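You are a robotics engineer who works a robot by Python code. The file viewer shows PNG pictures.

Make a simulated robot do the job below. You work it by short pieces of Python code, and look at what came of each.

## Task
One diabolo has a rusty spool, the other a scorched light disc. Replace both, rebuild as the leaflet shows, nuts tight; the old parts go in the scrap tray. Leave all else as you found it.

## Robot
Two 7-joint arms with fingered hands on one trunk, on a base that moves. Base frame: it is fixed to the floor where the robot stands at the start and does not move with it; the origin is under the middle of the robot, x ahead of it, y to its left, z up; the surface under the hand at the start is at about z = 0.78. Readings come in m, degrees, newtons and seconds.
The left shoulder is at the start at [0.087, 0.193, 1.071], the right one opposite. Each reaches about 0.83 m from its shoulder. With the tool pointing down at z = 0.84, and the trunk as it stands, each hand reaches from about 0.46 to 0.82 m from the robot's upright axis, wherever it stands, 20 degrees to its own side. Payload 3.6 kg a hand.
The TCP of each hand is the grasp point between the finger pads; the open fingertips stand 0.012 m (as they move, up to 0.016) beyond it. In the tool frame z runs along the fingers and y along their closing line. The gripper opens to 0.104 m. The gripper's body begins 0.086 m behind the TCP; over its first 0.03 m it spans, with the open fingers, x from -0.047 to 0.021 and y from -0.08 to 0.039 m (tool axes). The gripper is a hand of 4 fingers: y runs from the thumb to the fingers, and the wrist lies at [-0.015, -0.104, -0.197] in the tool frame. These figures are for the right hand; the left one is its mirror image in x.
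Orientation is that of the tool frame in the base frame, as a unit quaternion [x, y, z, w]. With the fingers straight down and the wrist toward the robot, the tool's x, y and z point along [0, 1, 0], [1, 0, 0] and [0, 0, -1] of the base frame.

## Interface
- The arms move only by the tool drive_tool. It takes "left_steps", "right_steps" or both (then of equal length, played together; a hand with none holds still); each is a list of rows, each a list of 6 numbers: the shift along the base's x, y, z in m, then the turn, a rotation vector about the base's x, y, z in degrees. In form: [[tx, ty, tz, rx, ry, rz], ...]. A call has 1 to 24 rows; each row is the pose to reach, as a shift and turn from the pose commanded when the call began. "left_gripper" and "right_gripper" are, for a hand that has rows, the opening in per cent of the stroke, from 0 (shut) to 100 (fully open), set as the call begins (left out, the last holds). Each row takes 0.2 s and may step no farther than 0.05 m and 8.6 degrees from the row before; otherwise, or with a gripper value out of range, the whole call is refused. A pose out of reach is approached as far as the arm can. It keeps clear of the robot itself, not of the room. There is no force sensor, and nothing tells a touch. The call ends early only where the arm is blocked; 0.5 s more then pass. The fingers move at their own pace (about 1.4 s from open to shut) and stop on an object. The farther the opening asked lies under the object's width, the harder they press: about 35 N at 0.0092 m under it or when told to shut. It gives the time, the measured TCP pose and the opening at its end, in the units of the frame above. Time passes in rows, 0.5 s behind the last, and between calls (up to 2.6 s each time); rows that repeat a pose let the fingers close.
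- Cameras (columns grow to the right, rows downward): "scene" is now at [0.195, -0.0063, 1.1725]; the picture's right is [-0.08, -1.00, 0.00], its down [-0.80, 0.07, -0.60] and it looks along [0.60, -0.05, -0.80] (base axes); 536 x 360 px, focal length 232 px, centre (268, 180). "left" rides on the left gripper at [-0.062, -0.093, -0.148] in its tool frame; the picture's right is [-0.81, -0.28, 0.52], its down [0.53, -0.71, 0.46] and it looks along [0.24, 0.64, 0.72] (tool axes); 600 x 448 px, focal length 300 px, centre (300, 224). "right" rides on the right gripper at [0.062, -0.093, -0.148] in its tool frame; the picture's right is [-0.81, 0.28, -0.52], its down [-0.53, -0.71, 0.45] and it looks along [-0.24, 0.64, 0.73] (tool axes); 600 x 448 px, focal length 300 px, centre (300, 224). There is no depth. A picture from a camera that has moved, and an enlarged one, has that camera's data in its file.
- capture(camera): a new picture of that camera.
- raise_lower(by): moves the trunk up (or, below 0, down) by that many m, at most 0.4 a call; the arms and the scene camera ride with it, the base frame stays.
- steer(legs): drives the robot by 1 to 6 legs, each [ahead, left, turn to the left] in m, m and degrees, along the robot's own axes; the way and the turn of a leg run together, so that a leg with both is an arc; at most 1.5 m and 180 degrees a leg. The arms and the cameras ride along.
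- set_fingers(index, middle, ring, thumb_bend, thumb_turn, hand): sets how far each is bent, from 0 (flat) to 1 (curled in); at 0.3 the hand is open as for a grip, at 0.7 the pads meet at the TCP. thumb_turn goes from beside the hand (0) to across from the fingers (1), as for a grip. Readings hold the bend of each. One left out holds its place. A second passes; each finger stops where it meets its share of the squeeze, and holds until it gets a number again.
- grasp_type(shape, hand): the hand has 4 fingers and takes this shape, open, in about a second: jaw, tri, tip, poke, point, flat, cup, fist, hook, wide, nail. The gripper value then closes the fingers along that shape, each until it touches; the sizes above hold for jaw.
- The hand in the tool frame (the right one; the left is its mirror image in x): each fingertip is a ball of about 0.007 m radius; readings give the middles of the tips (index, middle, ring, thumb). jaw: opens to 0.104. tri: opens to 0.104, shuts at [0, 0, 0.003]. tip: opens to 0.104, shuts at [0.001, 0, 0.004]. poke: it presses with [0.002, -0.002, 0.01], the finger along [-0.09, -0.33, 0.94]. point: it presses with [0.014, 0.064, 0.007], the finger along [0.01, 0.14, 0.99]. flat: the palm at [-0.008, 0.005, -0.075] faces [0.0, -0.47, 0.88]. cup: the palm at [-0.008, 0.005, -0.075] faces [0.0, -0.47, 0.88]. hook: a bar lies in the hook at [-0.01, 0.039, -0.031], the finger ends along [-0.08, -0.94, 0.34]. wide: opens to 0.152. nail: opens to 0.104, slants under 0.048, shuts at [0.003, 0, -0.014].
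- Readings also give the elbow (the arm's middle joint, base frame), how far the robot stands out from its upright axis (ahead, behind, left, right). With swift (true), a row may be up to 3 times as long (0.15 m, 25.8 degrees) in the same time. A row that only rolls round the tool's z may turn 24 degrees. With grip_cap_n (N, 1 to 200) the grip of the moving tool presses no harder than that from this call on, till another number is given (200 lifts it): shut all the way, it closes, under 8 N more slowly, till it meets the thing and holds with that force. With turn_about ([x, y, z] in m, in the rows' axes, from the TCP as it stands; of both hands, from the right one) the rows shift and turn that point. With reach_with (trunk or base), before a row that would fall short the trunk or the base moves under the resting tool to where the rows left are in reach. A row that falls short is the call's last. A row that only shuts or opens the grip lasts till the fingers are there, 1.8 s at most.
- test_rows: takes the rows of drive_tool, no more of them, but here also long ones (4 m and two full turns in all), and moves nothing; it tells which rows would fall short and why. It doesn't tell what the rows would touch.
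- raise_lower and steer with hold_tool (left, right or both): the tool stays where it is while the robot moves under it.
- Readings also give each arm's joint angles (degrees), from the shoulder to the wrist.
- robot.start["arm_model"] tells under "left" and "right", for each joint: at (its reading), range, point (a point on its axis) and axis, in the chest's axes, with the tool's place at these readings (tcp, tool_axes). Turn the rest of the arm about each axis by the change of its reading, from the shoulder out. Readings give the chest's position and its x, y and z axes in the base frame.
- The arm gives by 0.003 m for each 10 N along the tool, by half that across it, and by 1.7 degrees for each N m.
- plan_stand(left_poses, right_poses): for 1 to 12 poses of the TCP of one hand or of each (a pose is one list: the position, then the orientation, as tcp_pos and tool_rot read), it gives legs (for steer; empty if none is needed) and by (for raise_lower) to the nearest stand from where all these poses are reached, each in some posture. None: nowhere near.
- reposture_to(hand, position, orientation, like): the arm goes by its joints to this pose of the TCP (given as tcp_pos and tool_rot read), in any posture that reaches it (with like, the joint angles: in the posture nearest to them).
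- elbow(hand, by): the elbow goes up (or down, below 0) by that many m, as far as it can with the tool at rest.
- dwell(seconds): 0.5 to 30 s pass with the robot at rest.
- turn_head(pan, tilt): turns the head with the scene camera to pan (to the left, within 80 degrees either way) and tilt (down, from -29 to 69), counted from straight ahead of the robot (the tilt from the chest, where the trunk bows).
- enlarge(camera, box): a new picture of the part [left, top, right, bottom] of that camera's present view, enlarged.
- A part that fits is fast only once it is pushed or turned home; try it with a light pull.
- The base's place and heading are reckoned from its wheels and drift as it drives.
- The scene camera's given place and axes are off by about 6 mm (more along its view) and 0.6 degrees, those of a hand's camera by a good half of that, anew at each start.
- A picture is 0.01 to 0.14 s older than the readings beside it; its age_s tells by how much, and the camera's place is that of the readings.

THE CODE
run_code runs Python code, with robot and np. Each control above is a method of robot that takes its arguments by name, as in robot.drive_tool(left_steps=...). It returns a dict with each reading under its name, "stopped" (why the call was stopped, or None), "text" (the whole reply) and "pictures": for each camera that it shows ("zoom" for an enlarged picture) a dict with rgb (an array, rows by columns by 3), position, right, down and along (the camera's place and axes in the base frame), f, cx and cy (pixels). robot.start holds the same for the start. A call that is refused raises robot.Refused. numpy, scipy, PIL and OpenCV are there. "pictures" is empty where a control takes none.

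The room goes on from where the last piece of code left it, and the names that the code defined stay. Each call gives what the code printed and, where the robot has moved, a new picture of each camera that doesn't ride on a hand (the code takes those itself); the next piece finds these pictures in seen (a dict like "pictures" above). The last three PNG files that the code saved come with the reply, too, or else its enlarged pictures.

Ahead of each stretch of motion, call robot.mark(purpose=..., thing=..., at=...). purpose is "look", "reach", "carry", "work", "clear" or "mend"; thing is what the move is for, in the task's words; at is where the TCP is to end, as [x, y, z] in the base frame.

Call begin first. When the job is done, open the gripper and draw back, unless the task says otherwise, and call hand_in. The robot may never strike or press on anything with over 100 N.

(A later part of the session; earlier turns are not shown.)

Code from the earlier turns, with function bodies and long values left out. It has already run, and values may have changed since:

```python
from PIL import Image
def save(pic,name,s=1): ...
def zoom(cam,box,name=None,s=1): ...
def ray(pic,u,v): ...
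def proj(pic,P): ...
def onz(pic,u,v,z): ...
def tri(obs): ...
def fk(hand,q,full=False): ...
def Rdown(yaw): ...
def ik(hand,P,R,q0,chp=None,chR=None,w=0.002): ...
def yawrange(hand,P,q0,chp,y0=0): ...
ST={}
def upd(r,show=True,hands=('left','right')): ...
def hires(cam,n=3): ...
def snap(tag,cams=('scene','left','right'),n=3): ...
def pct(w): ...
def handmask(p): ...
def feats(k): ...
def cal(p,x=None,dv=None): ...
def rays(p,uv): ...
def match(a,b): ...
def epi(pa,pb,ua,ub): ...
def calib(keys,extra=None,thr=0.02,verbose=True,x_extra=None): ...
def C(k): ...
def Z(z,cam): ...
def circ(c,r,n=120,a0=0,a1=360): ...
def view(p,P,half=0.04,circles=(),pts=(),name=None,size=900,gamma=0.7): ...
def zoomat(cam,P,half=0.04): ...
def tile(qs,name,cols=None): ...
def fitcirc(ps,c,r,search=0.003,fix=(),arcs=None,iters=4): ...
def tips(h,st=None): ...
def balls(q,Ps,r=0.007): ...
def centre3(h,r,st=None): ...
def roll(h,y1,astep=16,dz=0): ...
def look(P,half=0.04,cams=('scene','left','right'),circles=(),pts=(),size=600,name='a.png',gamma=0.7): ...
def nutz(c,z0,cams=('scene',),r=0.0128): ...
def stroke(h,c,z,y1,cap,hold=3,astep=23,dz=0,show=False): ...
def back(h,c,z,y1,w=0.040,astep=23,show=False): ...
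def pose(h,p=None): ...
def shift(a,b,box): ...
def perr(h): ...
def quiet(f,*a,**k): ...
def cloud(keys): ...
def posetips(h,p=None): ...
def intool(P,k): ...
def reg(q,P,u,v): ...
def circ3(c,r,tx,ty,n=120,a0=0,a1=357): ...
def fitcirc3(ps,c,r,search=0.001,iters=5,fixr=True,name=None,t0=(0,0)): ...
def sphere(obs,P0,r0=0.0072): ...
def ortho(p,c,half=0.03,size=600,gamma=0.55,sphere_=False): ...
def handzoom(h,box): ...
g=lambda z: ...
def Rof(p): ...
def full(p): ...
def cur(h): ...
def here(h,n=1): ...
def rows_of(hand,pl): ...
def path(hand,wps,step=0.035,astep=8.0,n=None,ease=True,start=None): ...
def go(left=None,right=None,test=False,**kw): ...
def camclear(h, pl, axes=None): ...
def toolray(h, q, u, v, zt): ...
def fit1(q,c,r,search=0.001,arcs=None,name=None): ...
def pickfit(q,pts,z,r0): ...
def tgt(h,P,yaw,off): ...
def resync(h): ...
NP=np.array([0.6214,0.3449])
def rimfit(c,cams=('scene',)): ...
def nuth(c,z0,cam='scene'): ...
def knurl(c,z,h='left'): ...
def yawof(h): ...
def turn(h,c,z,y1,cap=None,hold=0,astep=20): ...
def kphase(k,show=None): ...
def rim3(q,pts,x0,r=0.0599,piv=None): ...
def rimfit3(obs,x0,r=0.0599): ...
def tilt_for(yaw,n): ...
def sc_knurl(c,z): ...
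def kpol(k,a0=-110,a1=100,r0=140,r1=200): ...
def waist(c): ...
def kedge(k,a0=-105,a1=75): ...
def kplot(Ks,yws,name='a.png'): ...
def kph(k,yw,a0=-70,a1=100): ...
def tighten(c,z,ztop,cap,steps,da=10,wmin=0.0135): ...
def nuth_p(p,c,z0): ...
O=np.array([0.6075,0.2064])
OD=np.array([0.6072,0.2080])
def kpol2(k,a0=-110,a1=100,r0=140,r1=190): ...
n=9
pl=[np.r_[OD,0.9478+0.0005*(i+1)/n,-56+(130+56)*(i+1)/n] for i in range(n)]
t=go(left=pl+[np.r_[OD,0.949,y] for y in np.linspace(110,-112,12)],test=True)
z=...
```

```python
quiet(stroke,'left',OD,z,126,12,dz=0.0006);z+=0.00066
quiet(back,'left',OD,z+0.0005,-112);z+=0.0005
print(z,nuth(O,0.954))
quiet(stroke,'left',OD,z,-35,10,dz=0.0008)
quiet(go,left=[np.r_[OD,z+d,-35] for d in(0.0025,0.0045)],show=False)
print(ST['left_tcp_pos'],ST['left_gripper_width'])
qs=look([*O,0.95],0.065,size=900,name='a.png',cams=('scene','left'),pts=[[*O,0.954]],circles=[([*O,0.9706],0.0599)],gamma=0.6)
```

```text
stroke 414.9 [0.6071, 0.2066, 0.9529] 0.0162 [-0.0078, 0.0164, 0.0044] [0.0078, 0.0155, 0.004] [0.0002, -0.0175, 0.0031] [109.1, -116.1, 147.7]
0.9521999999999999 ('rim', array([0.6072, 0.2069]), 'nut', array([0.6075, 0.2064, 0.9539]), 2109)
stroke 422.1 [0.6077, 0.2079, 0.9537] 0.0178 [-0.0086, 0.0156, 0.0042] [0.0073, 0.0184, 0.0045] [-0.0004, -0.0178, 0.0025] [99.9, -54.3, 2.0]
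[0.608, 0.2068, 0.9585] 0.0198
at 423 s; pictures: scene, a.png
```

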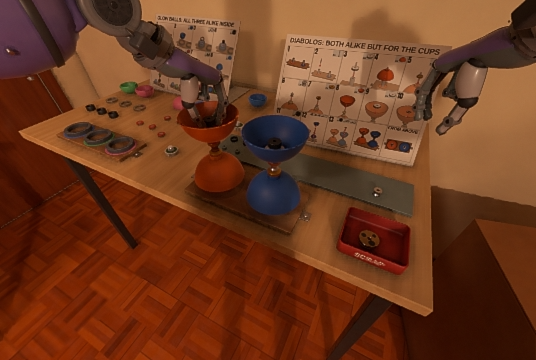

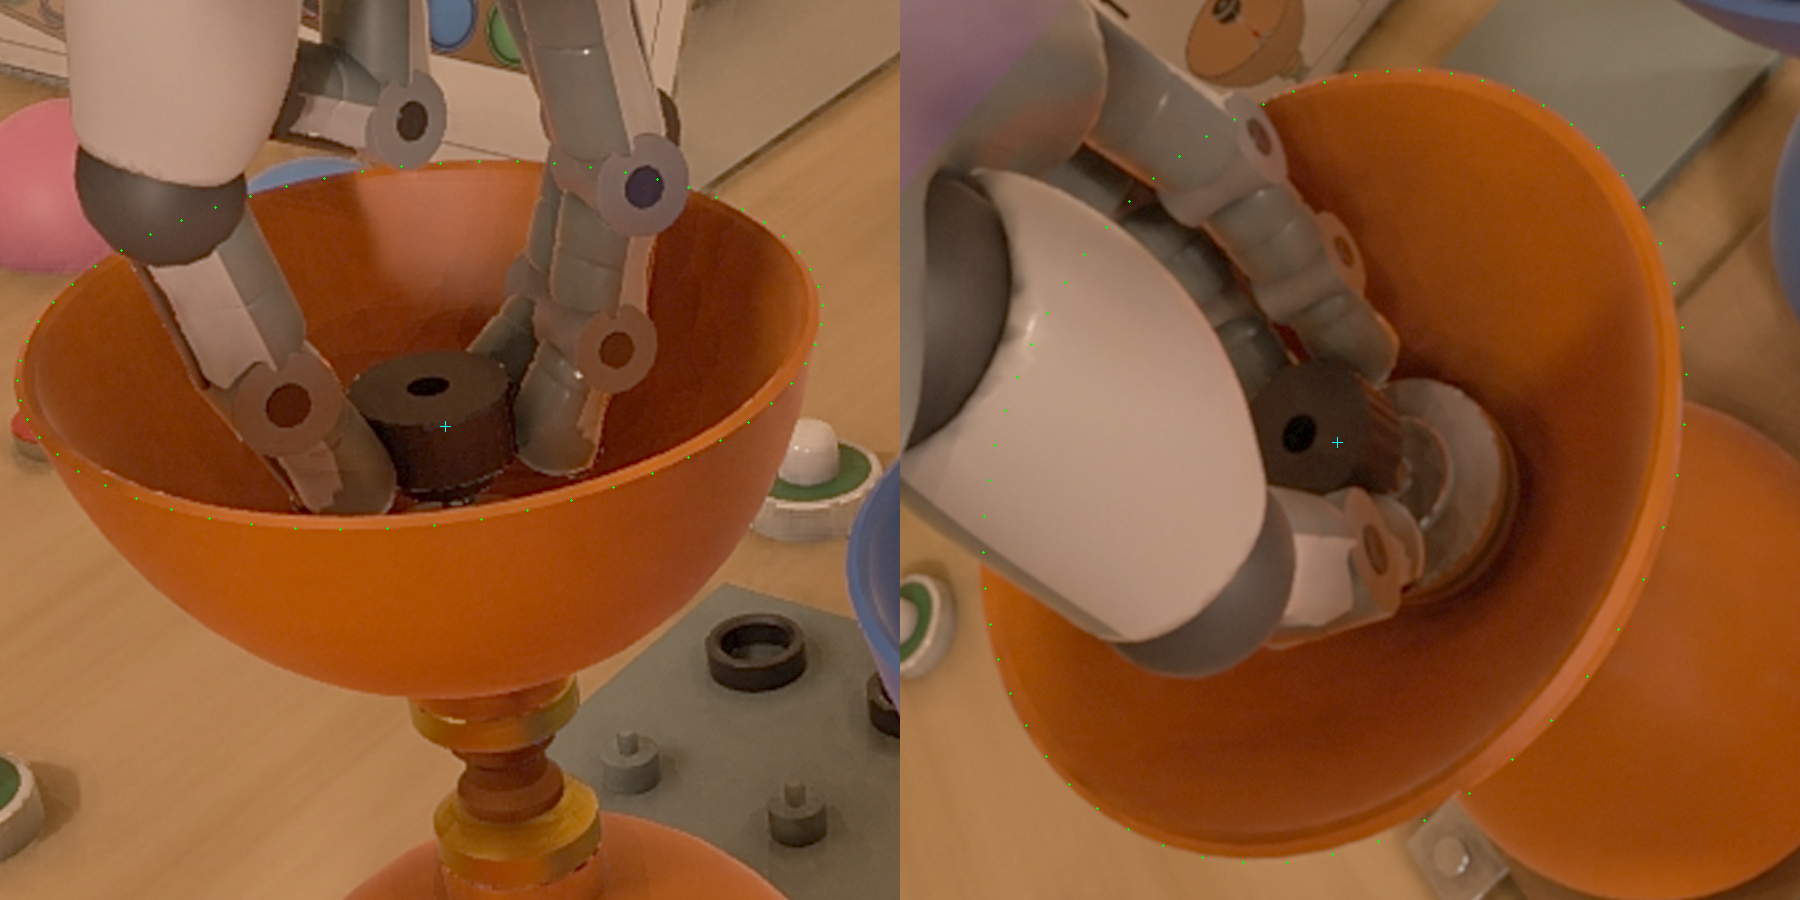

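```python
robot.mark(purpose='carry',thing='nut of the orange diabolo',at=[*map(float,NP),0.791])
pl=path('left',[((*OD,0.985),-36),((0.609,0.225,1.004),-40),((0.617,0.31,1.0),-52),((0.621,0.342,0.95),-57),((*NP,0.86),-60),((*NP,0.806),-60)],step=0.035)
pl+=[np.r_[NP,z,-60] for z in(0.796,0.791)]
print(len(pl),camclear('left',pl))
quiet(go,left=pl,show=False);print(ST['left_tcp_pos'],ST['left_gripper_width'])
qs=look([*NP,0.787],0.03,cams=('scene','left'),size=800,name='a.png',circles=[([*NP,0.7915],0.0128)],gamma=0.6)
```

```text
13 0.093
[0.6211, 0.3433, 0.7935] 0.0179
at 426 s; pictures: scene, a.png
```

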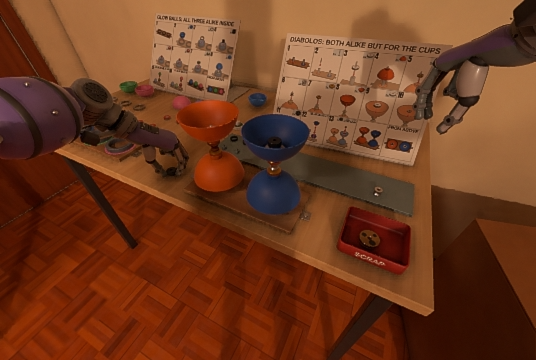

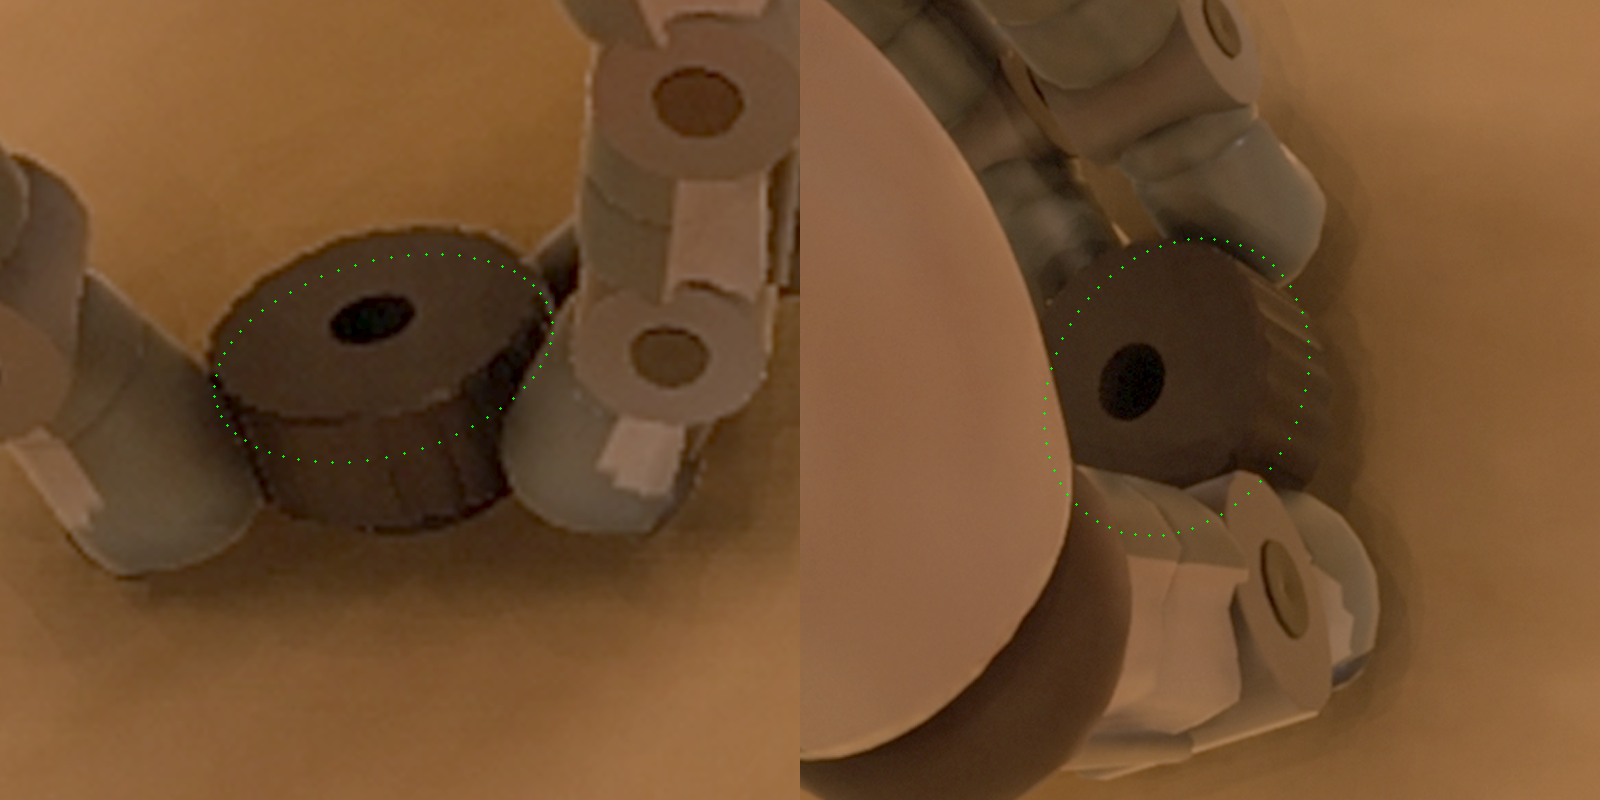

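```python
quiet(go,left=[np.r_[NP,0.7895,-60]],show=False)
robot.mark(purpose='clear',thing='nut of the orange diabolo',at=[0.615,0.315,1.0])
pl=[np.r_[NP,0.790,-60]]*2+path('left',[((*NP,0.83),-60),((0.62,0.342,0.95),-54),((0.615,0.315,1.0),-50)],step=0.038)
quiet(go,left=pl,lg=pct(0.042),show=False)
robot.mark(purpose='reach',thing='upper cup of the orange diabolo',at=[*map(float,O),0.96])
upd(robot.grasp_type(shape='wide',hand='left'),show=False)
print(ST['left_tcp_pos'],ST['left_gripper_width'],ST['left_fingertips'],ST['left_bend'])
qs=look([*NP,0.787],0.03,cams=('scene',),size=600,name='a.png',circles=[([*NP,0.7915],0.0128)],gamma=0.6)
qs=look([0.615,0.315,1.04],0.11,cams=('scene','left'),size=900,name='b.png',pts=list(posetips('left')),gamma=0.6)
```

```text
[0.6152, 0.3147, 1.0005] 0.1485 [[-0.0059, 0.0818, -0.0131], [0.0109, 0.0802, -0.0107], [0.0283, 0.0792, -0.0145], [0.0003, -0.0818, -0.0136]] [0.15, 0.18, 0.16, 0.0, 1.0]
Traceback (most recent call last):
  File "code169", line 9, in <module>
    qs=look([0.615,0.315,1.04],0.11,cams=('scene','left'),size=900,name='b.png',pts=list(posetips('left')),gamma=0.6)
  File "code20", line 6, in look
    zs=[cal(zoomat(c,P,half)) for c in cams]
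            ~~~~~~^^^^^^^^^^
  File "code14", line 23, in zoomat
    z=robot.enlarge(camera=cam,box=[int(x0),int(y0),int(x0+2*w),int(y0+2*h)])['pictures']['zoom'];z['cam']=cam;z['st']=dict(ST)
      ~~~~~~~~~~~~~^^^^^^^^^^^^^^^^^^^^^^^^^^^^^^^^^^^^^^^^^^^^^^^^^^^^^^^^^^
Refused: -113 is not a number from 0 to 600
at 431 s; pictures: scene, a.png
```

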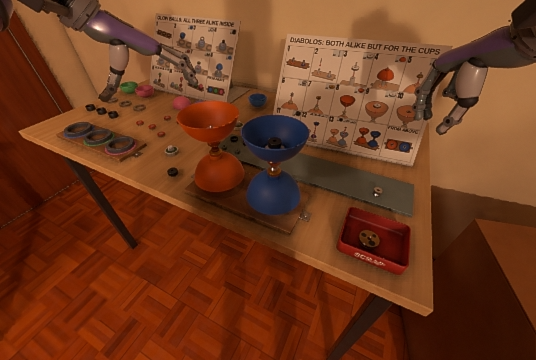

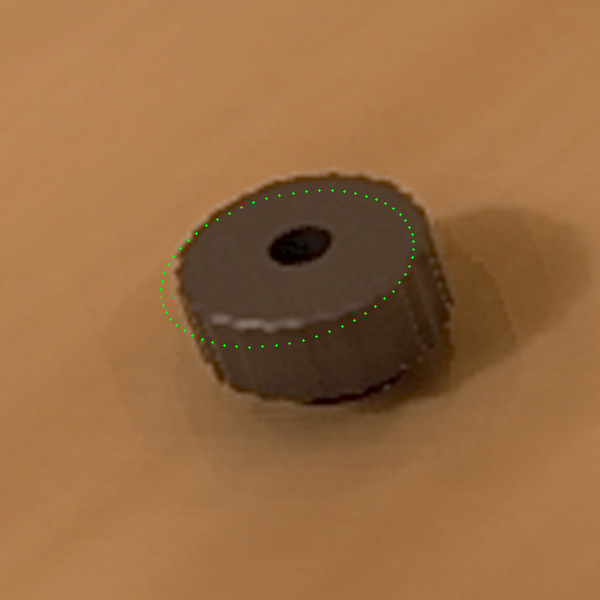

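```python
qs=look([0.615,0.315,1.04],0.11,cams=('scene',),size=1100,name='b.png',pts=list(posetips('left')),gamma=0.6)
p=hires('left',2);Image.fromarray((255*(p['rgb']/255.)**0.7).astype(np.uint8)).save('a.png')
print(posetips('left'))
```

```text
[[0.6634 0.2505 1.0128]
 [0.6753 0.2625 1.0104]
 [0.6879 0.2745 1.0143]
 [0.5628 0.3796 1.0132]]
at 431 s; pictures: b.png, a.png
```

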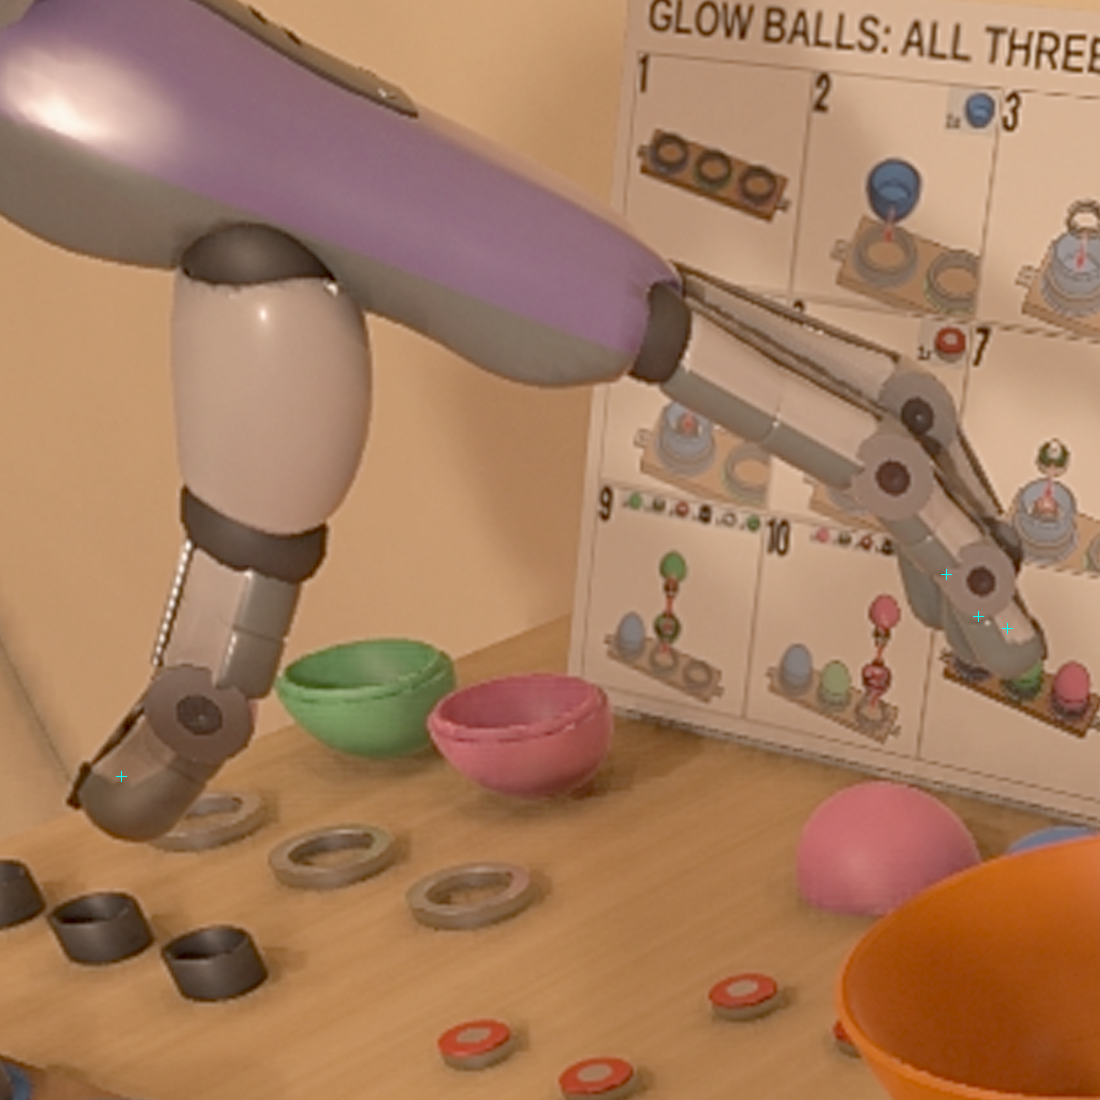

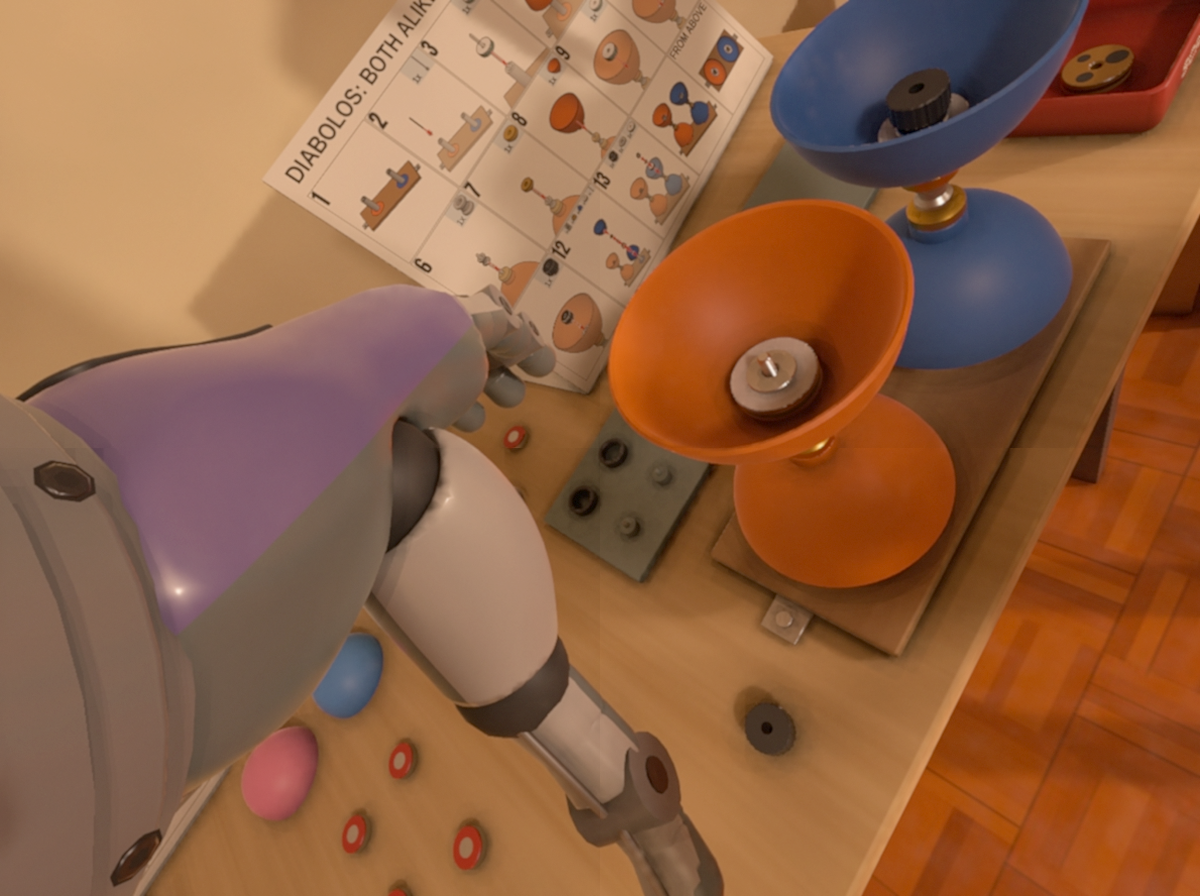

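```python
CG=np.array([0.6052,0.2058])
robot.mark(purpose='reach',thing='upper cup of the orange diabolo',at=[*map(float,CG),0.9655])
pl=path('left',[((0.607,0.228,0.999),-50),((*CG,0.992),-50),((*CG,0.975),-50)],step=0.032)
quiet(go,left=pl,lg=0.140/0.152*100,show=False)
print(ST['left_tcp_pos'],ST['left_gripper_width'],ST['left_fingertips'],perr('left'))
qs=look([*O,0.97],0.095,cams=('scene','left'),size=900,name='b.png',pts=list(posetips('left')),circles=[([*O,0.9706],0.0599)],gamma=0.6)
```

```text
[0.606, 0.2075, 0.9778] 0.1403 [[-0.0058, 0.0754, -0.0095], [0.011, 0.0778, -0.0084], [0.0275, 0.0778, -0.0117], [0.0001, -0.0776, -0.0082]] (array([0.2, 0.8, 0.7]), array([ 0.004 ,  0.0033, -1.    ]))
at 432 s; pictures: scene, b.png
```

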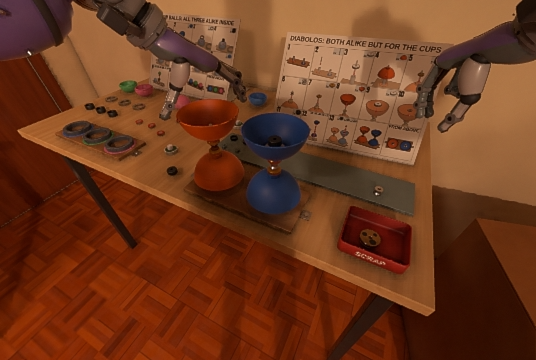

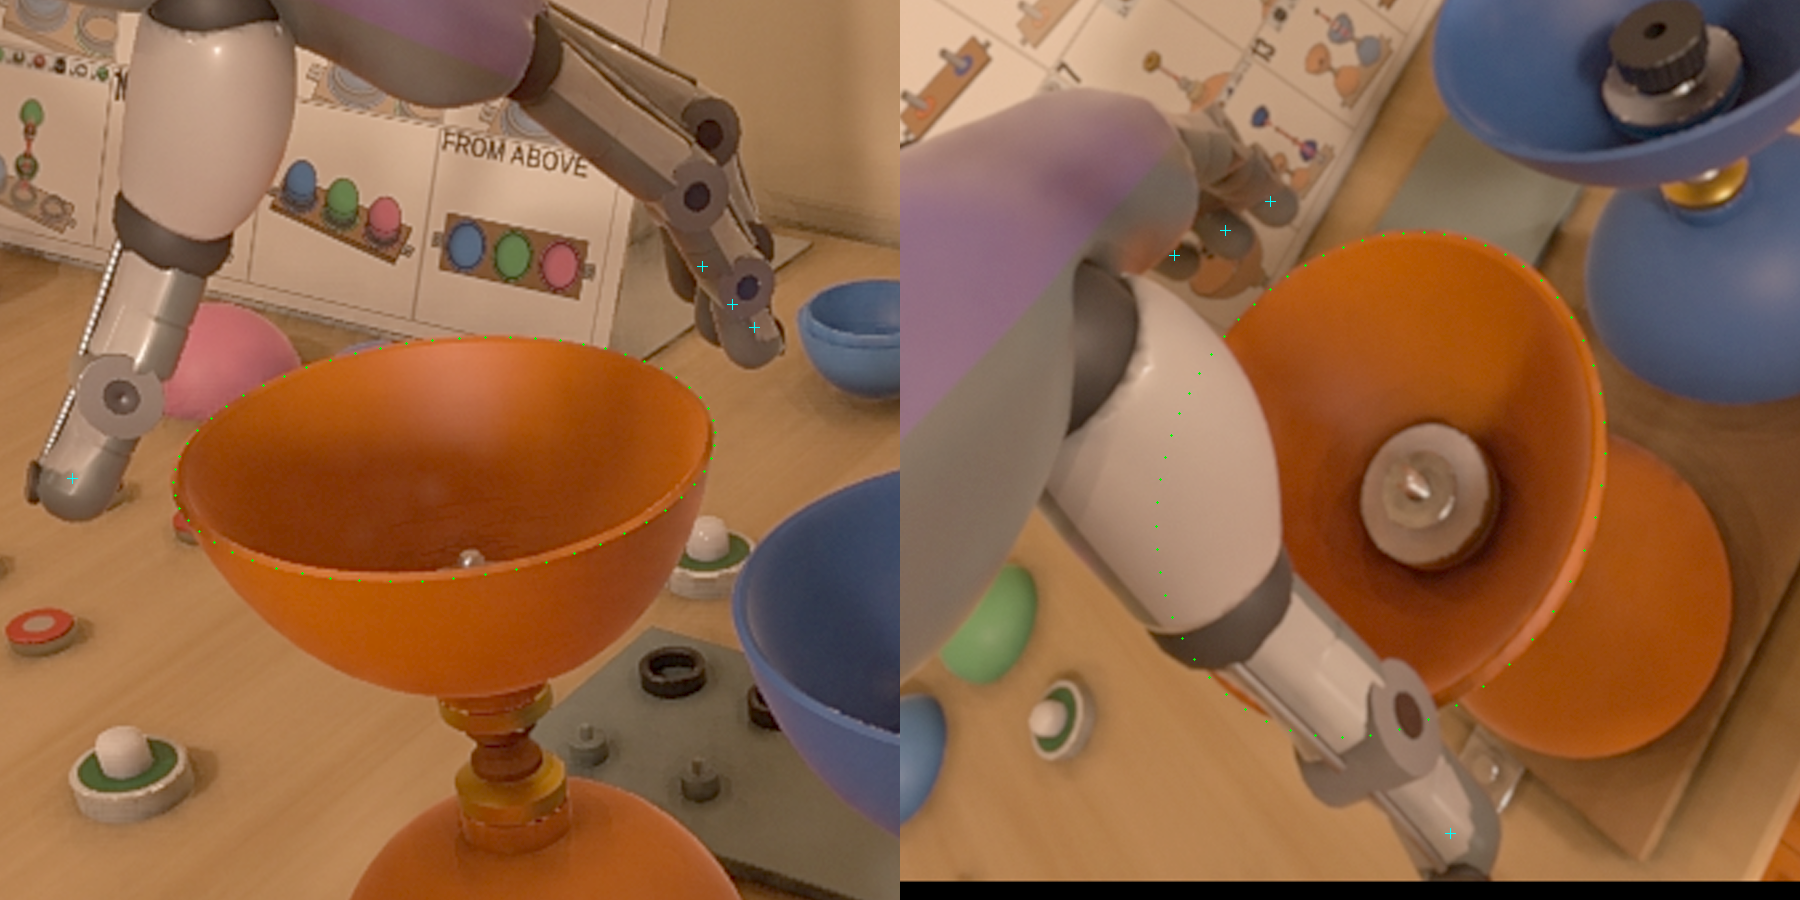

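```python
CG=np.array([0.6050,0.2052])
quiet(go,left=[np.r_[CG,z,-50] for z in(0.969,0.9645)],lg=0.127/0.152*100,show=False)
print(ST['left_tcp_pos'],ST['left_gripper_width'],ST['left_fingertips'],perr('left'))
Pt=posetips('left');print(np.linalg.norm(Pt[:,:2]-O,axis=1),Pt[:,2])
qs=look([*O,0.97],0.085,cams=('scene','left'),size=900,name='b.png',pts=list(Pt),circles=[([*O,0.9706],0.0599)],gamma=0.6)
```

```text
[0.6048, 0.2047, 0.9653] 0.1287 [[-0.0063, 0.0689, -0.0036], [0.0105, 0.0698, -0.003], [0.0276, 0.0714, -0.0074], [-0.0003, -0.0724, -0.0045]] (array([-1.1,  0.1,  0.3]), array([ 0.0027,  0.0019, -0.9999]))
[0.0681 0.0687 0.074  0.074 ] [0.9684 0.9679 0.9723 0.9693]
at 433 s; pictures: scene, b.png
```

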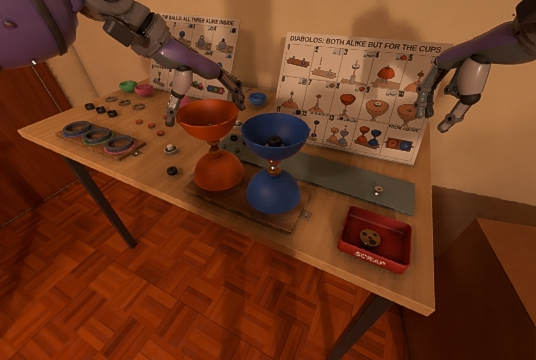

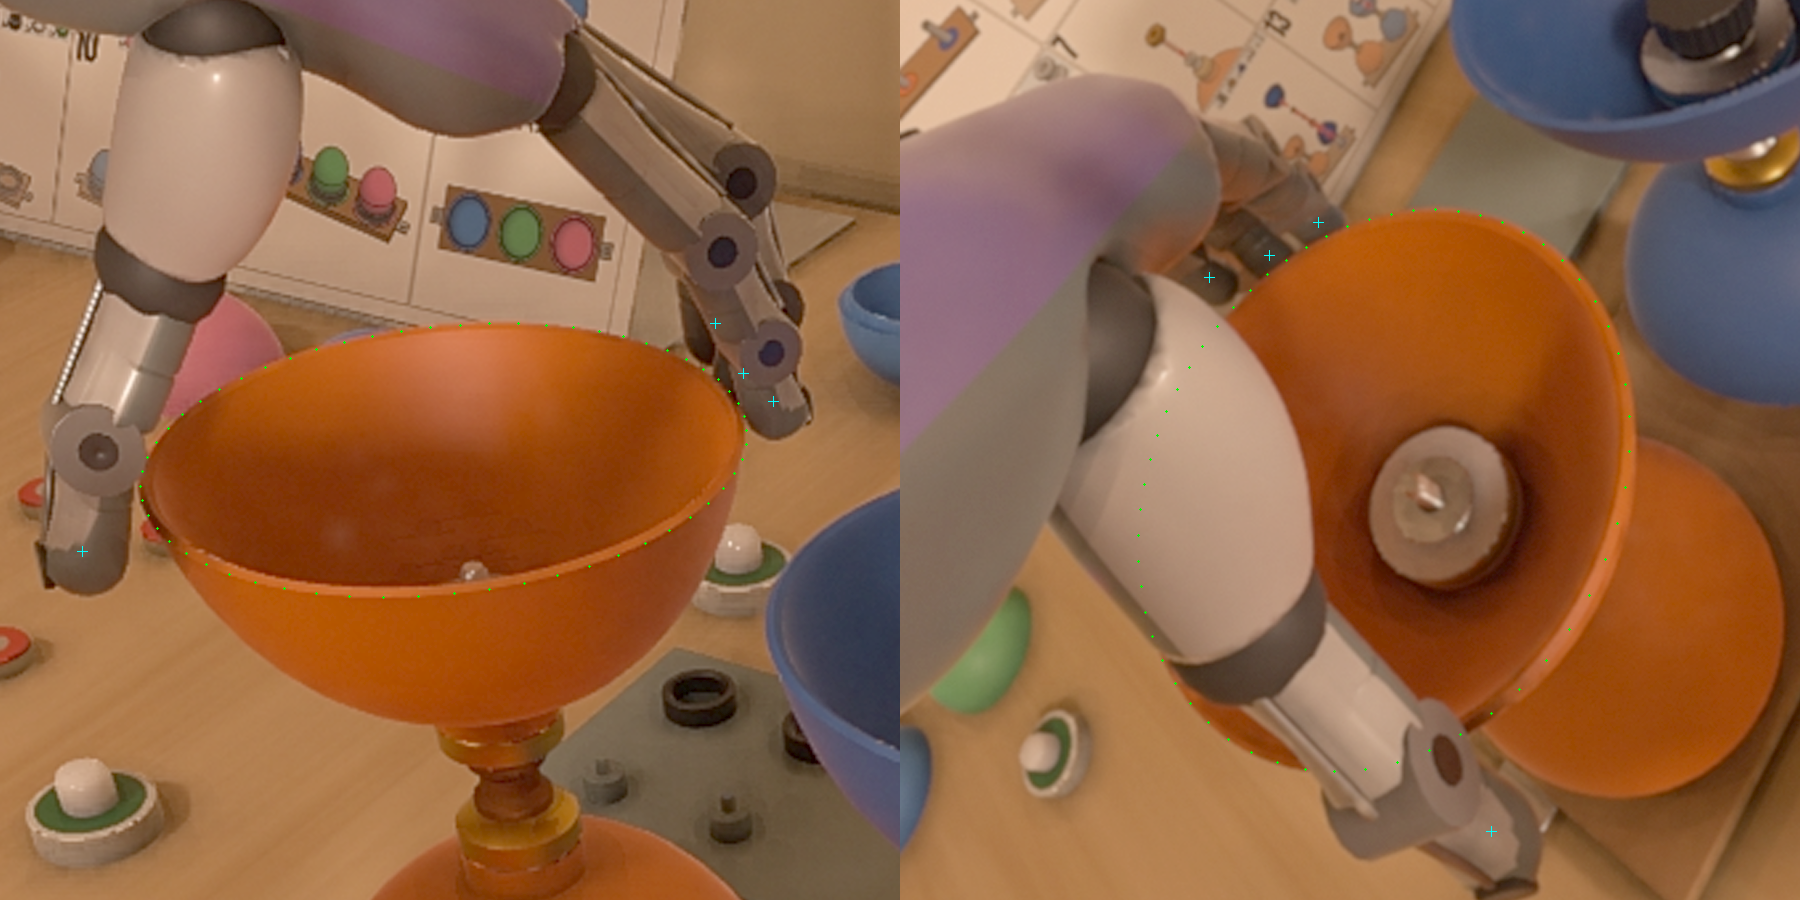

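```python
CG=np.array([0.6060,0.2040])
quiet(go,left=[np.r_[CG,0.9645,-50]],show=False)
quiet(go,left=[np.r_[CG,0.9645,-50]]*3,lg=0,cap=7,show=False)
print(ST['t'],ST['left_tcp_pos'],ST['left_gripper_width'],ST['left_fingertips'],perr('left'))
Pt=posetips('left');print(np.linalg.norm(Pt[:,:2]-O,axis=1),Pt[:,2])
qs=look([*O,0.97],0.085,cams=('scene','left'),size=900,name='b.png',pts=list(Pt),circles=[([*O,0.9706],0.0599)],gamma=0.6)
```

```text
434.9 [0.6052, 0.2022, 0.9656] 0.1158 [[-0.0053, 0.0641, -0.0001], [0.0115, 0.0621, 0.0014], [0.0273, 0.0569, -0.0001], [0.0002, -0.0665, -0.0021]] (array([-1.8,  1.7,  0. ]), array([ 0.0012,  0.0034, -1.    ]))
[0.0631 0.0611 0.0604 0.0681] [0.9645 0.963  0.9646 0.9667]
at 435 s; pictures: scene, b.png
```

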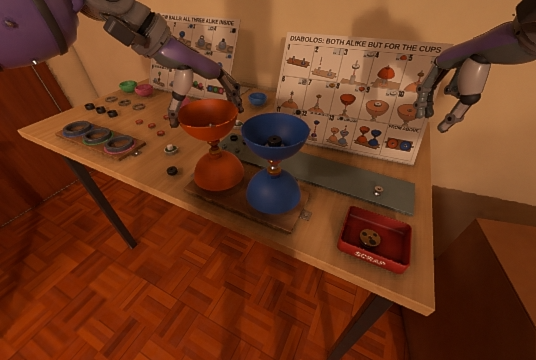

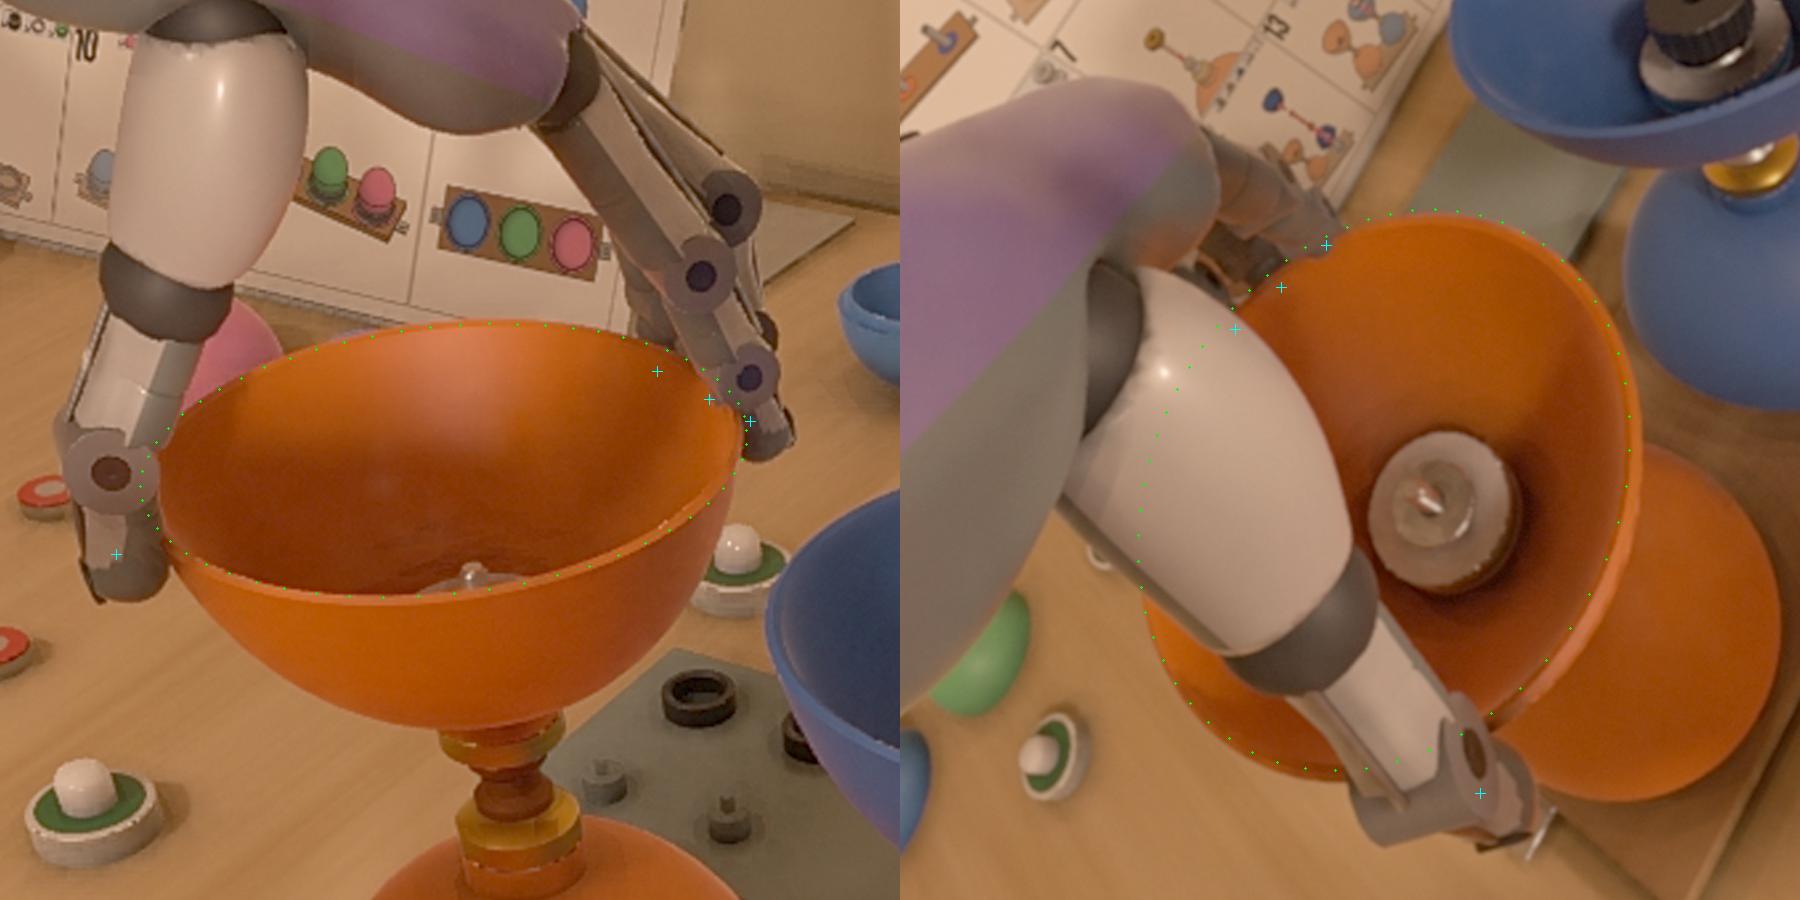

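```python
robot.mark(purpose='carry',thing='upper cup of the orange diabolo',at=[0.60,0.385,1.025])
quiet(go,left=[np.r_[CG,z,-50] for z in(0.9665,0.9695,0.9725)],show=False)
print(ST['t'],ST['left_tcp_pos'],ST['left_gripper_width'],ST['left_fingertips'],perr('left'))
qs=look([*O,0.95],0.085,cams=('scene','left'),size=900,name='b.png',circles=[([*O,0.9786],0.0599)],gamma=0.6)
print(fitcirc3(qs,[*O,0.9786],0.0599,search=0.002))
q2=look([*O,0.94],0.025,cams=('left',),size=700,name='a.png',gamma=0.6)+look([*O,0.90],0.03,cams=('scene',),size=700,name='a.png',gamma=0.6);tile(q2,'a.png')
```

```text
436.2 [0.6039, 0.2029, 0.9726] 0.107 [[-0.0072, 0.0624, 0.0015], [0.0107, 0.0588, 0.0045], [0.0276, 0.0555, -0.0003], [-0.0009, -0.0612, 0.0001]] (array([-0.1,  0.8, -0.3]), array([ 0.0024,  0.0015, -1.    ]))
(array([0.6087, 0.206 , 0.9776]), array([-0.3,  0.4]), np.float64(0.0599), 0.26)
at 436 s; pictures: scene, b.png, a.png
```

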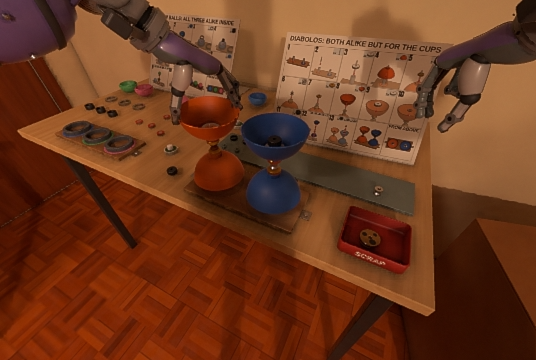

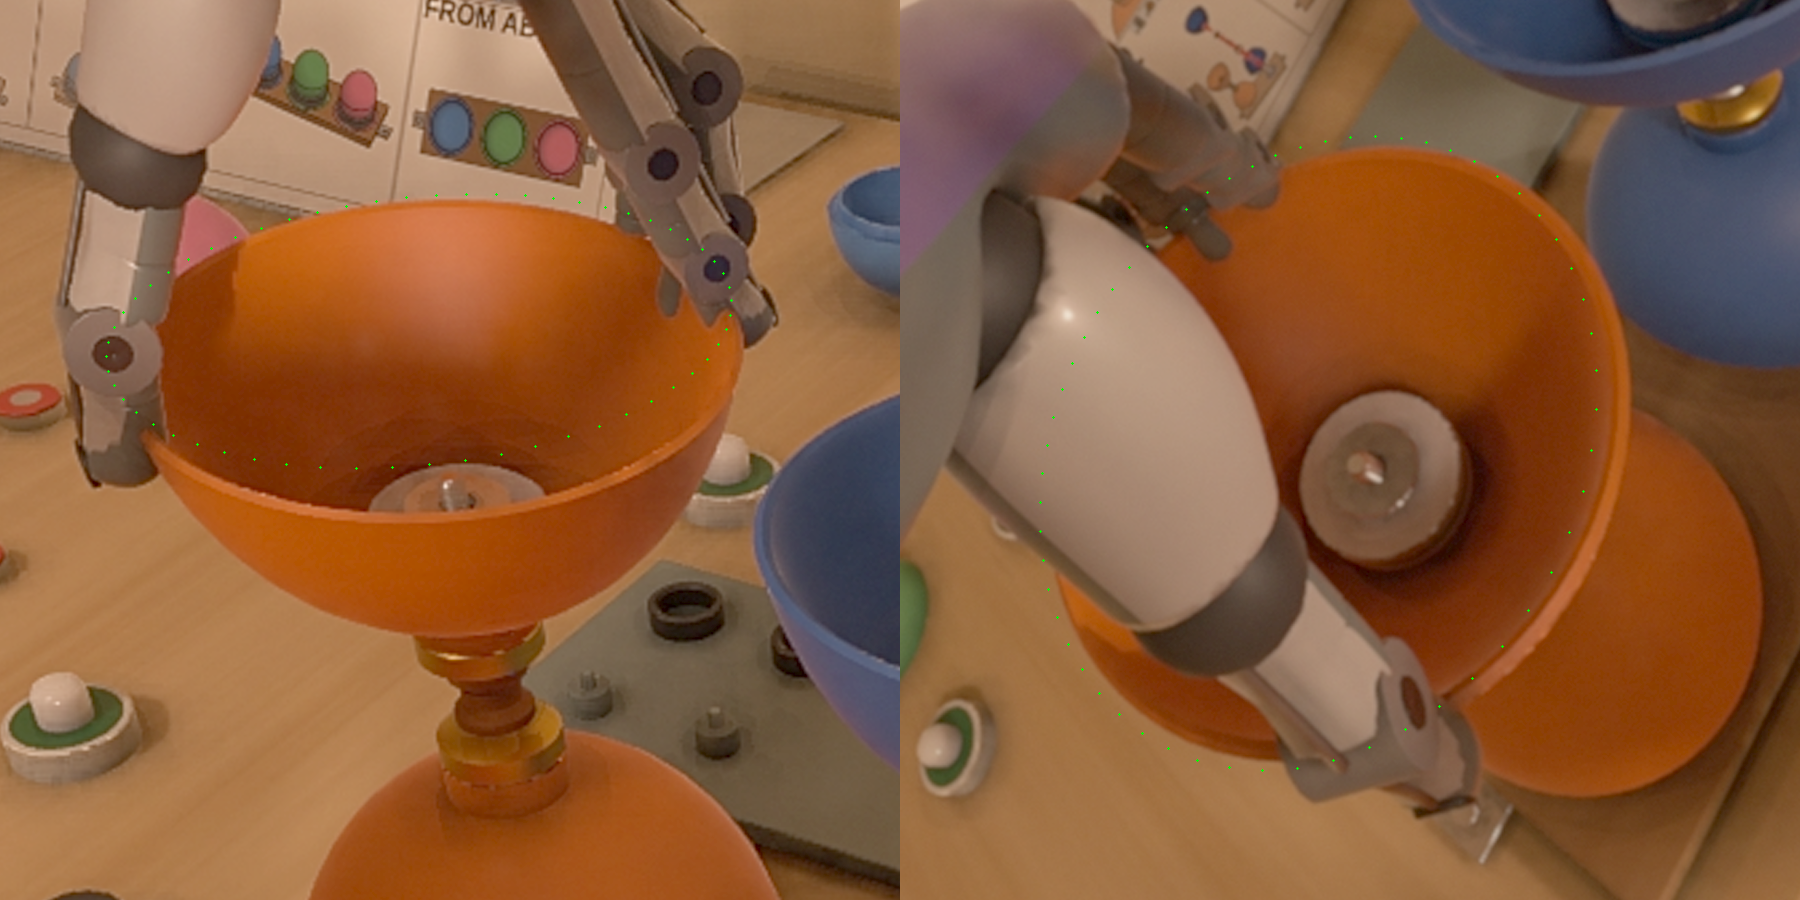

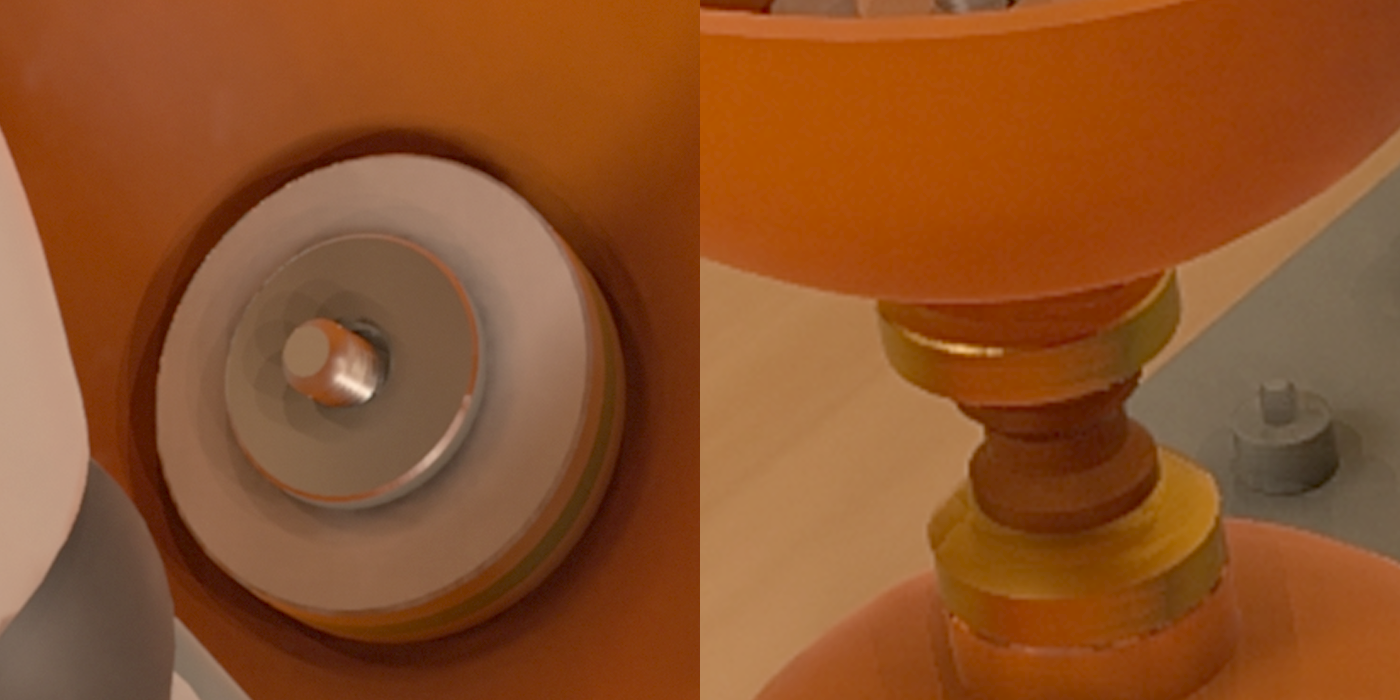

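```python
o0=[(200,262),(260,228),(350,205),(440,200),(530,208),(600,226),(743,360),(725,405),(680,450),(600,490),(500,515),(400,523),(300,514),(220,488),(170,458)]
o1=[(u-900,v) for u,v in [(1300,160),(1380,148),(1460,162),(1540,205),(1600,280),(1628,370),(1625,460),(1595,555),(1540,645),(1480,700),(1230,755),(1140,725),(1080,660)]]
x,e=rimfit3([(qs[0],o0),(qs[1],o1)],np.r_[O,0.972,0,0]);print(x,e,np.degrees(np.arctan(np.hypot(x[3],x[4]))))
print(tri([(qs[0],452,484),(qs[1],1356-900,462)]))
Pt=posetips('left');print(Pt)
n=np.r_[x[3:5],1];n/=np.linalg.norm(n);d=Pt-x[:3];h=d@n;print('height over rim',h,'radius',np.linalg.norm(d-h[:,None]*n,axis=1))
qa=look(Pt[3],0.025,cams=('scene',),size=700,name='a.png',gamma=0.6,pts=list(Pt))+look(Pt[1],0.03,cams=('scene',),size=700,name='a.png',gamma=0.6,pts=list(Pt));tile(qa,'a.png')
qb=look([*O,0.89],0.1,cams=('scene',),size=900,name='b.png',gamma=0.6,circles=[([*O,0.811],0.0599),([*O,0.9706],0.0599)])
```

```text
[ 0.6048  0.2045  0.974  -0.0595 -0.0819] 2.4622739577283976 5.780820488791459
(array([0.6099, 0.2077, 0.9414]), [0.0008, 0.0008])
[[0.6406 0.1524 0.9707]
 [0.652  0.1667 0.9677]
 [0.6628 0.1801 0.9726]
 [0.5658 0.251  0.9721]]
height over rim [-0.0011 -0.0059 -0.0028 -0.0033] radius [0.0632 0.0604 0.0628 0.0607]
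at 436 s; pictures: a.png, b.png
```

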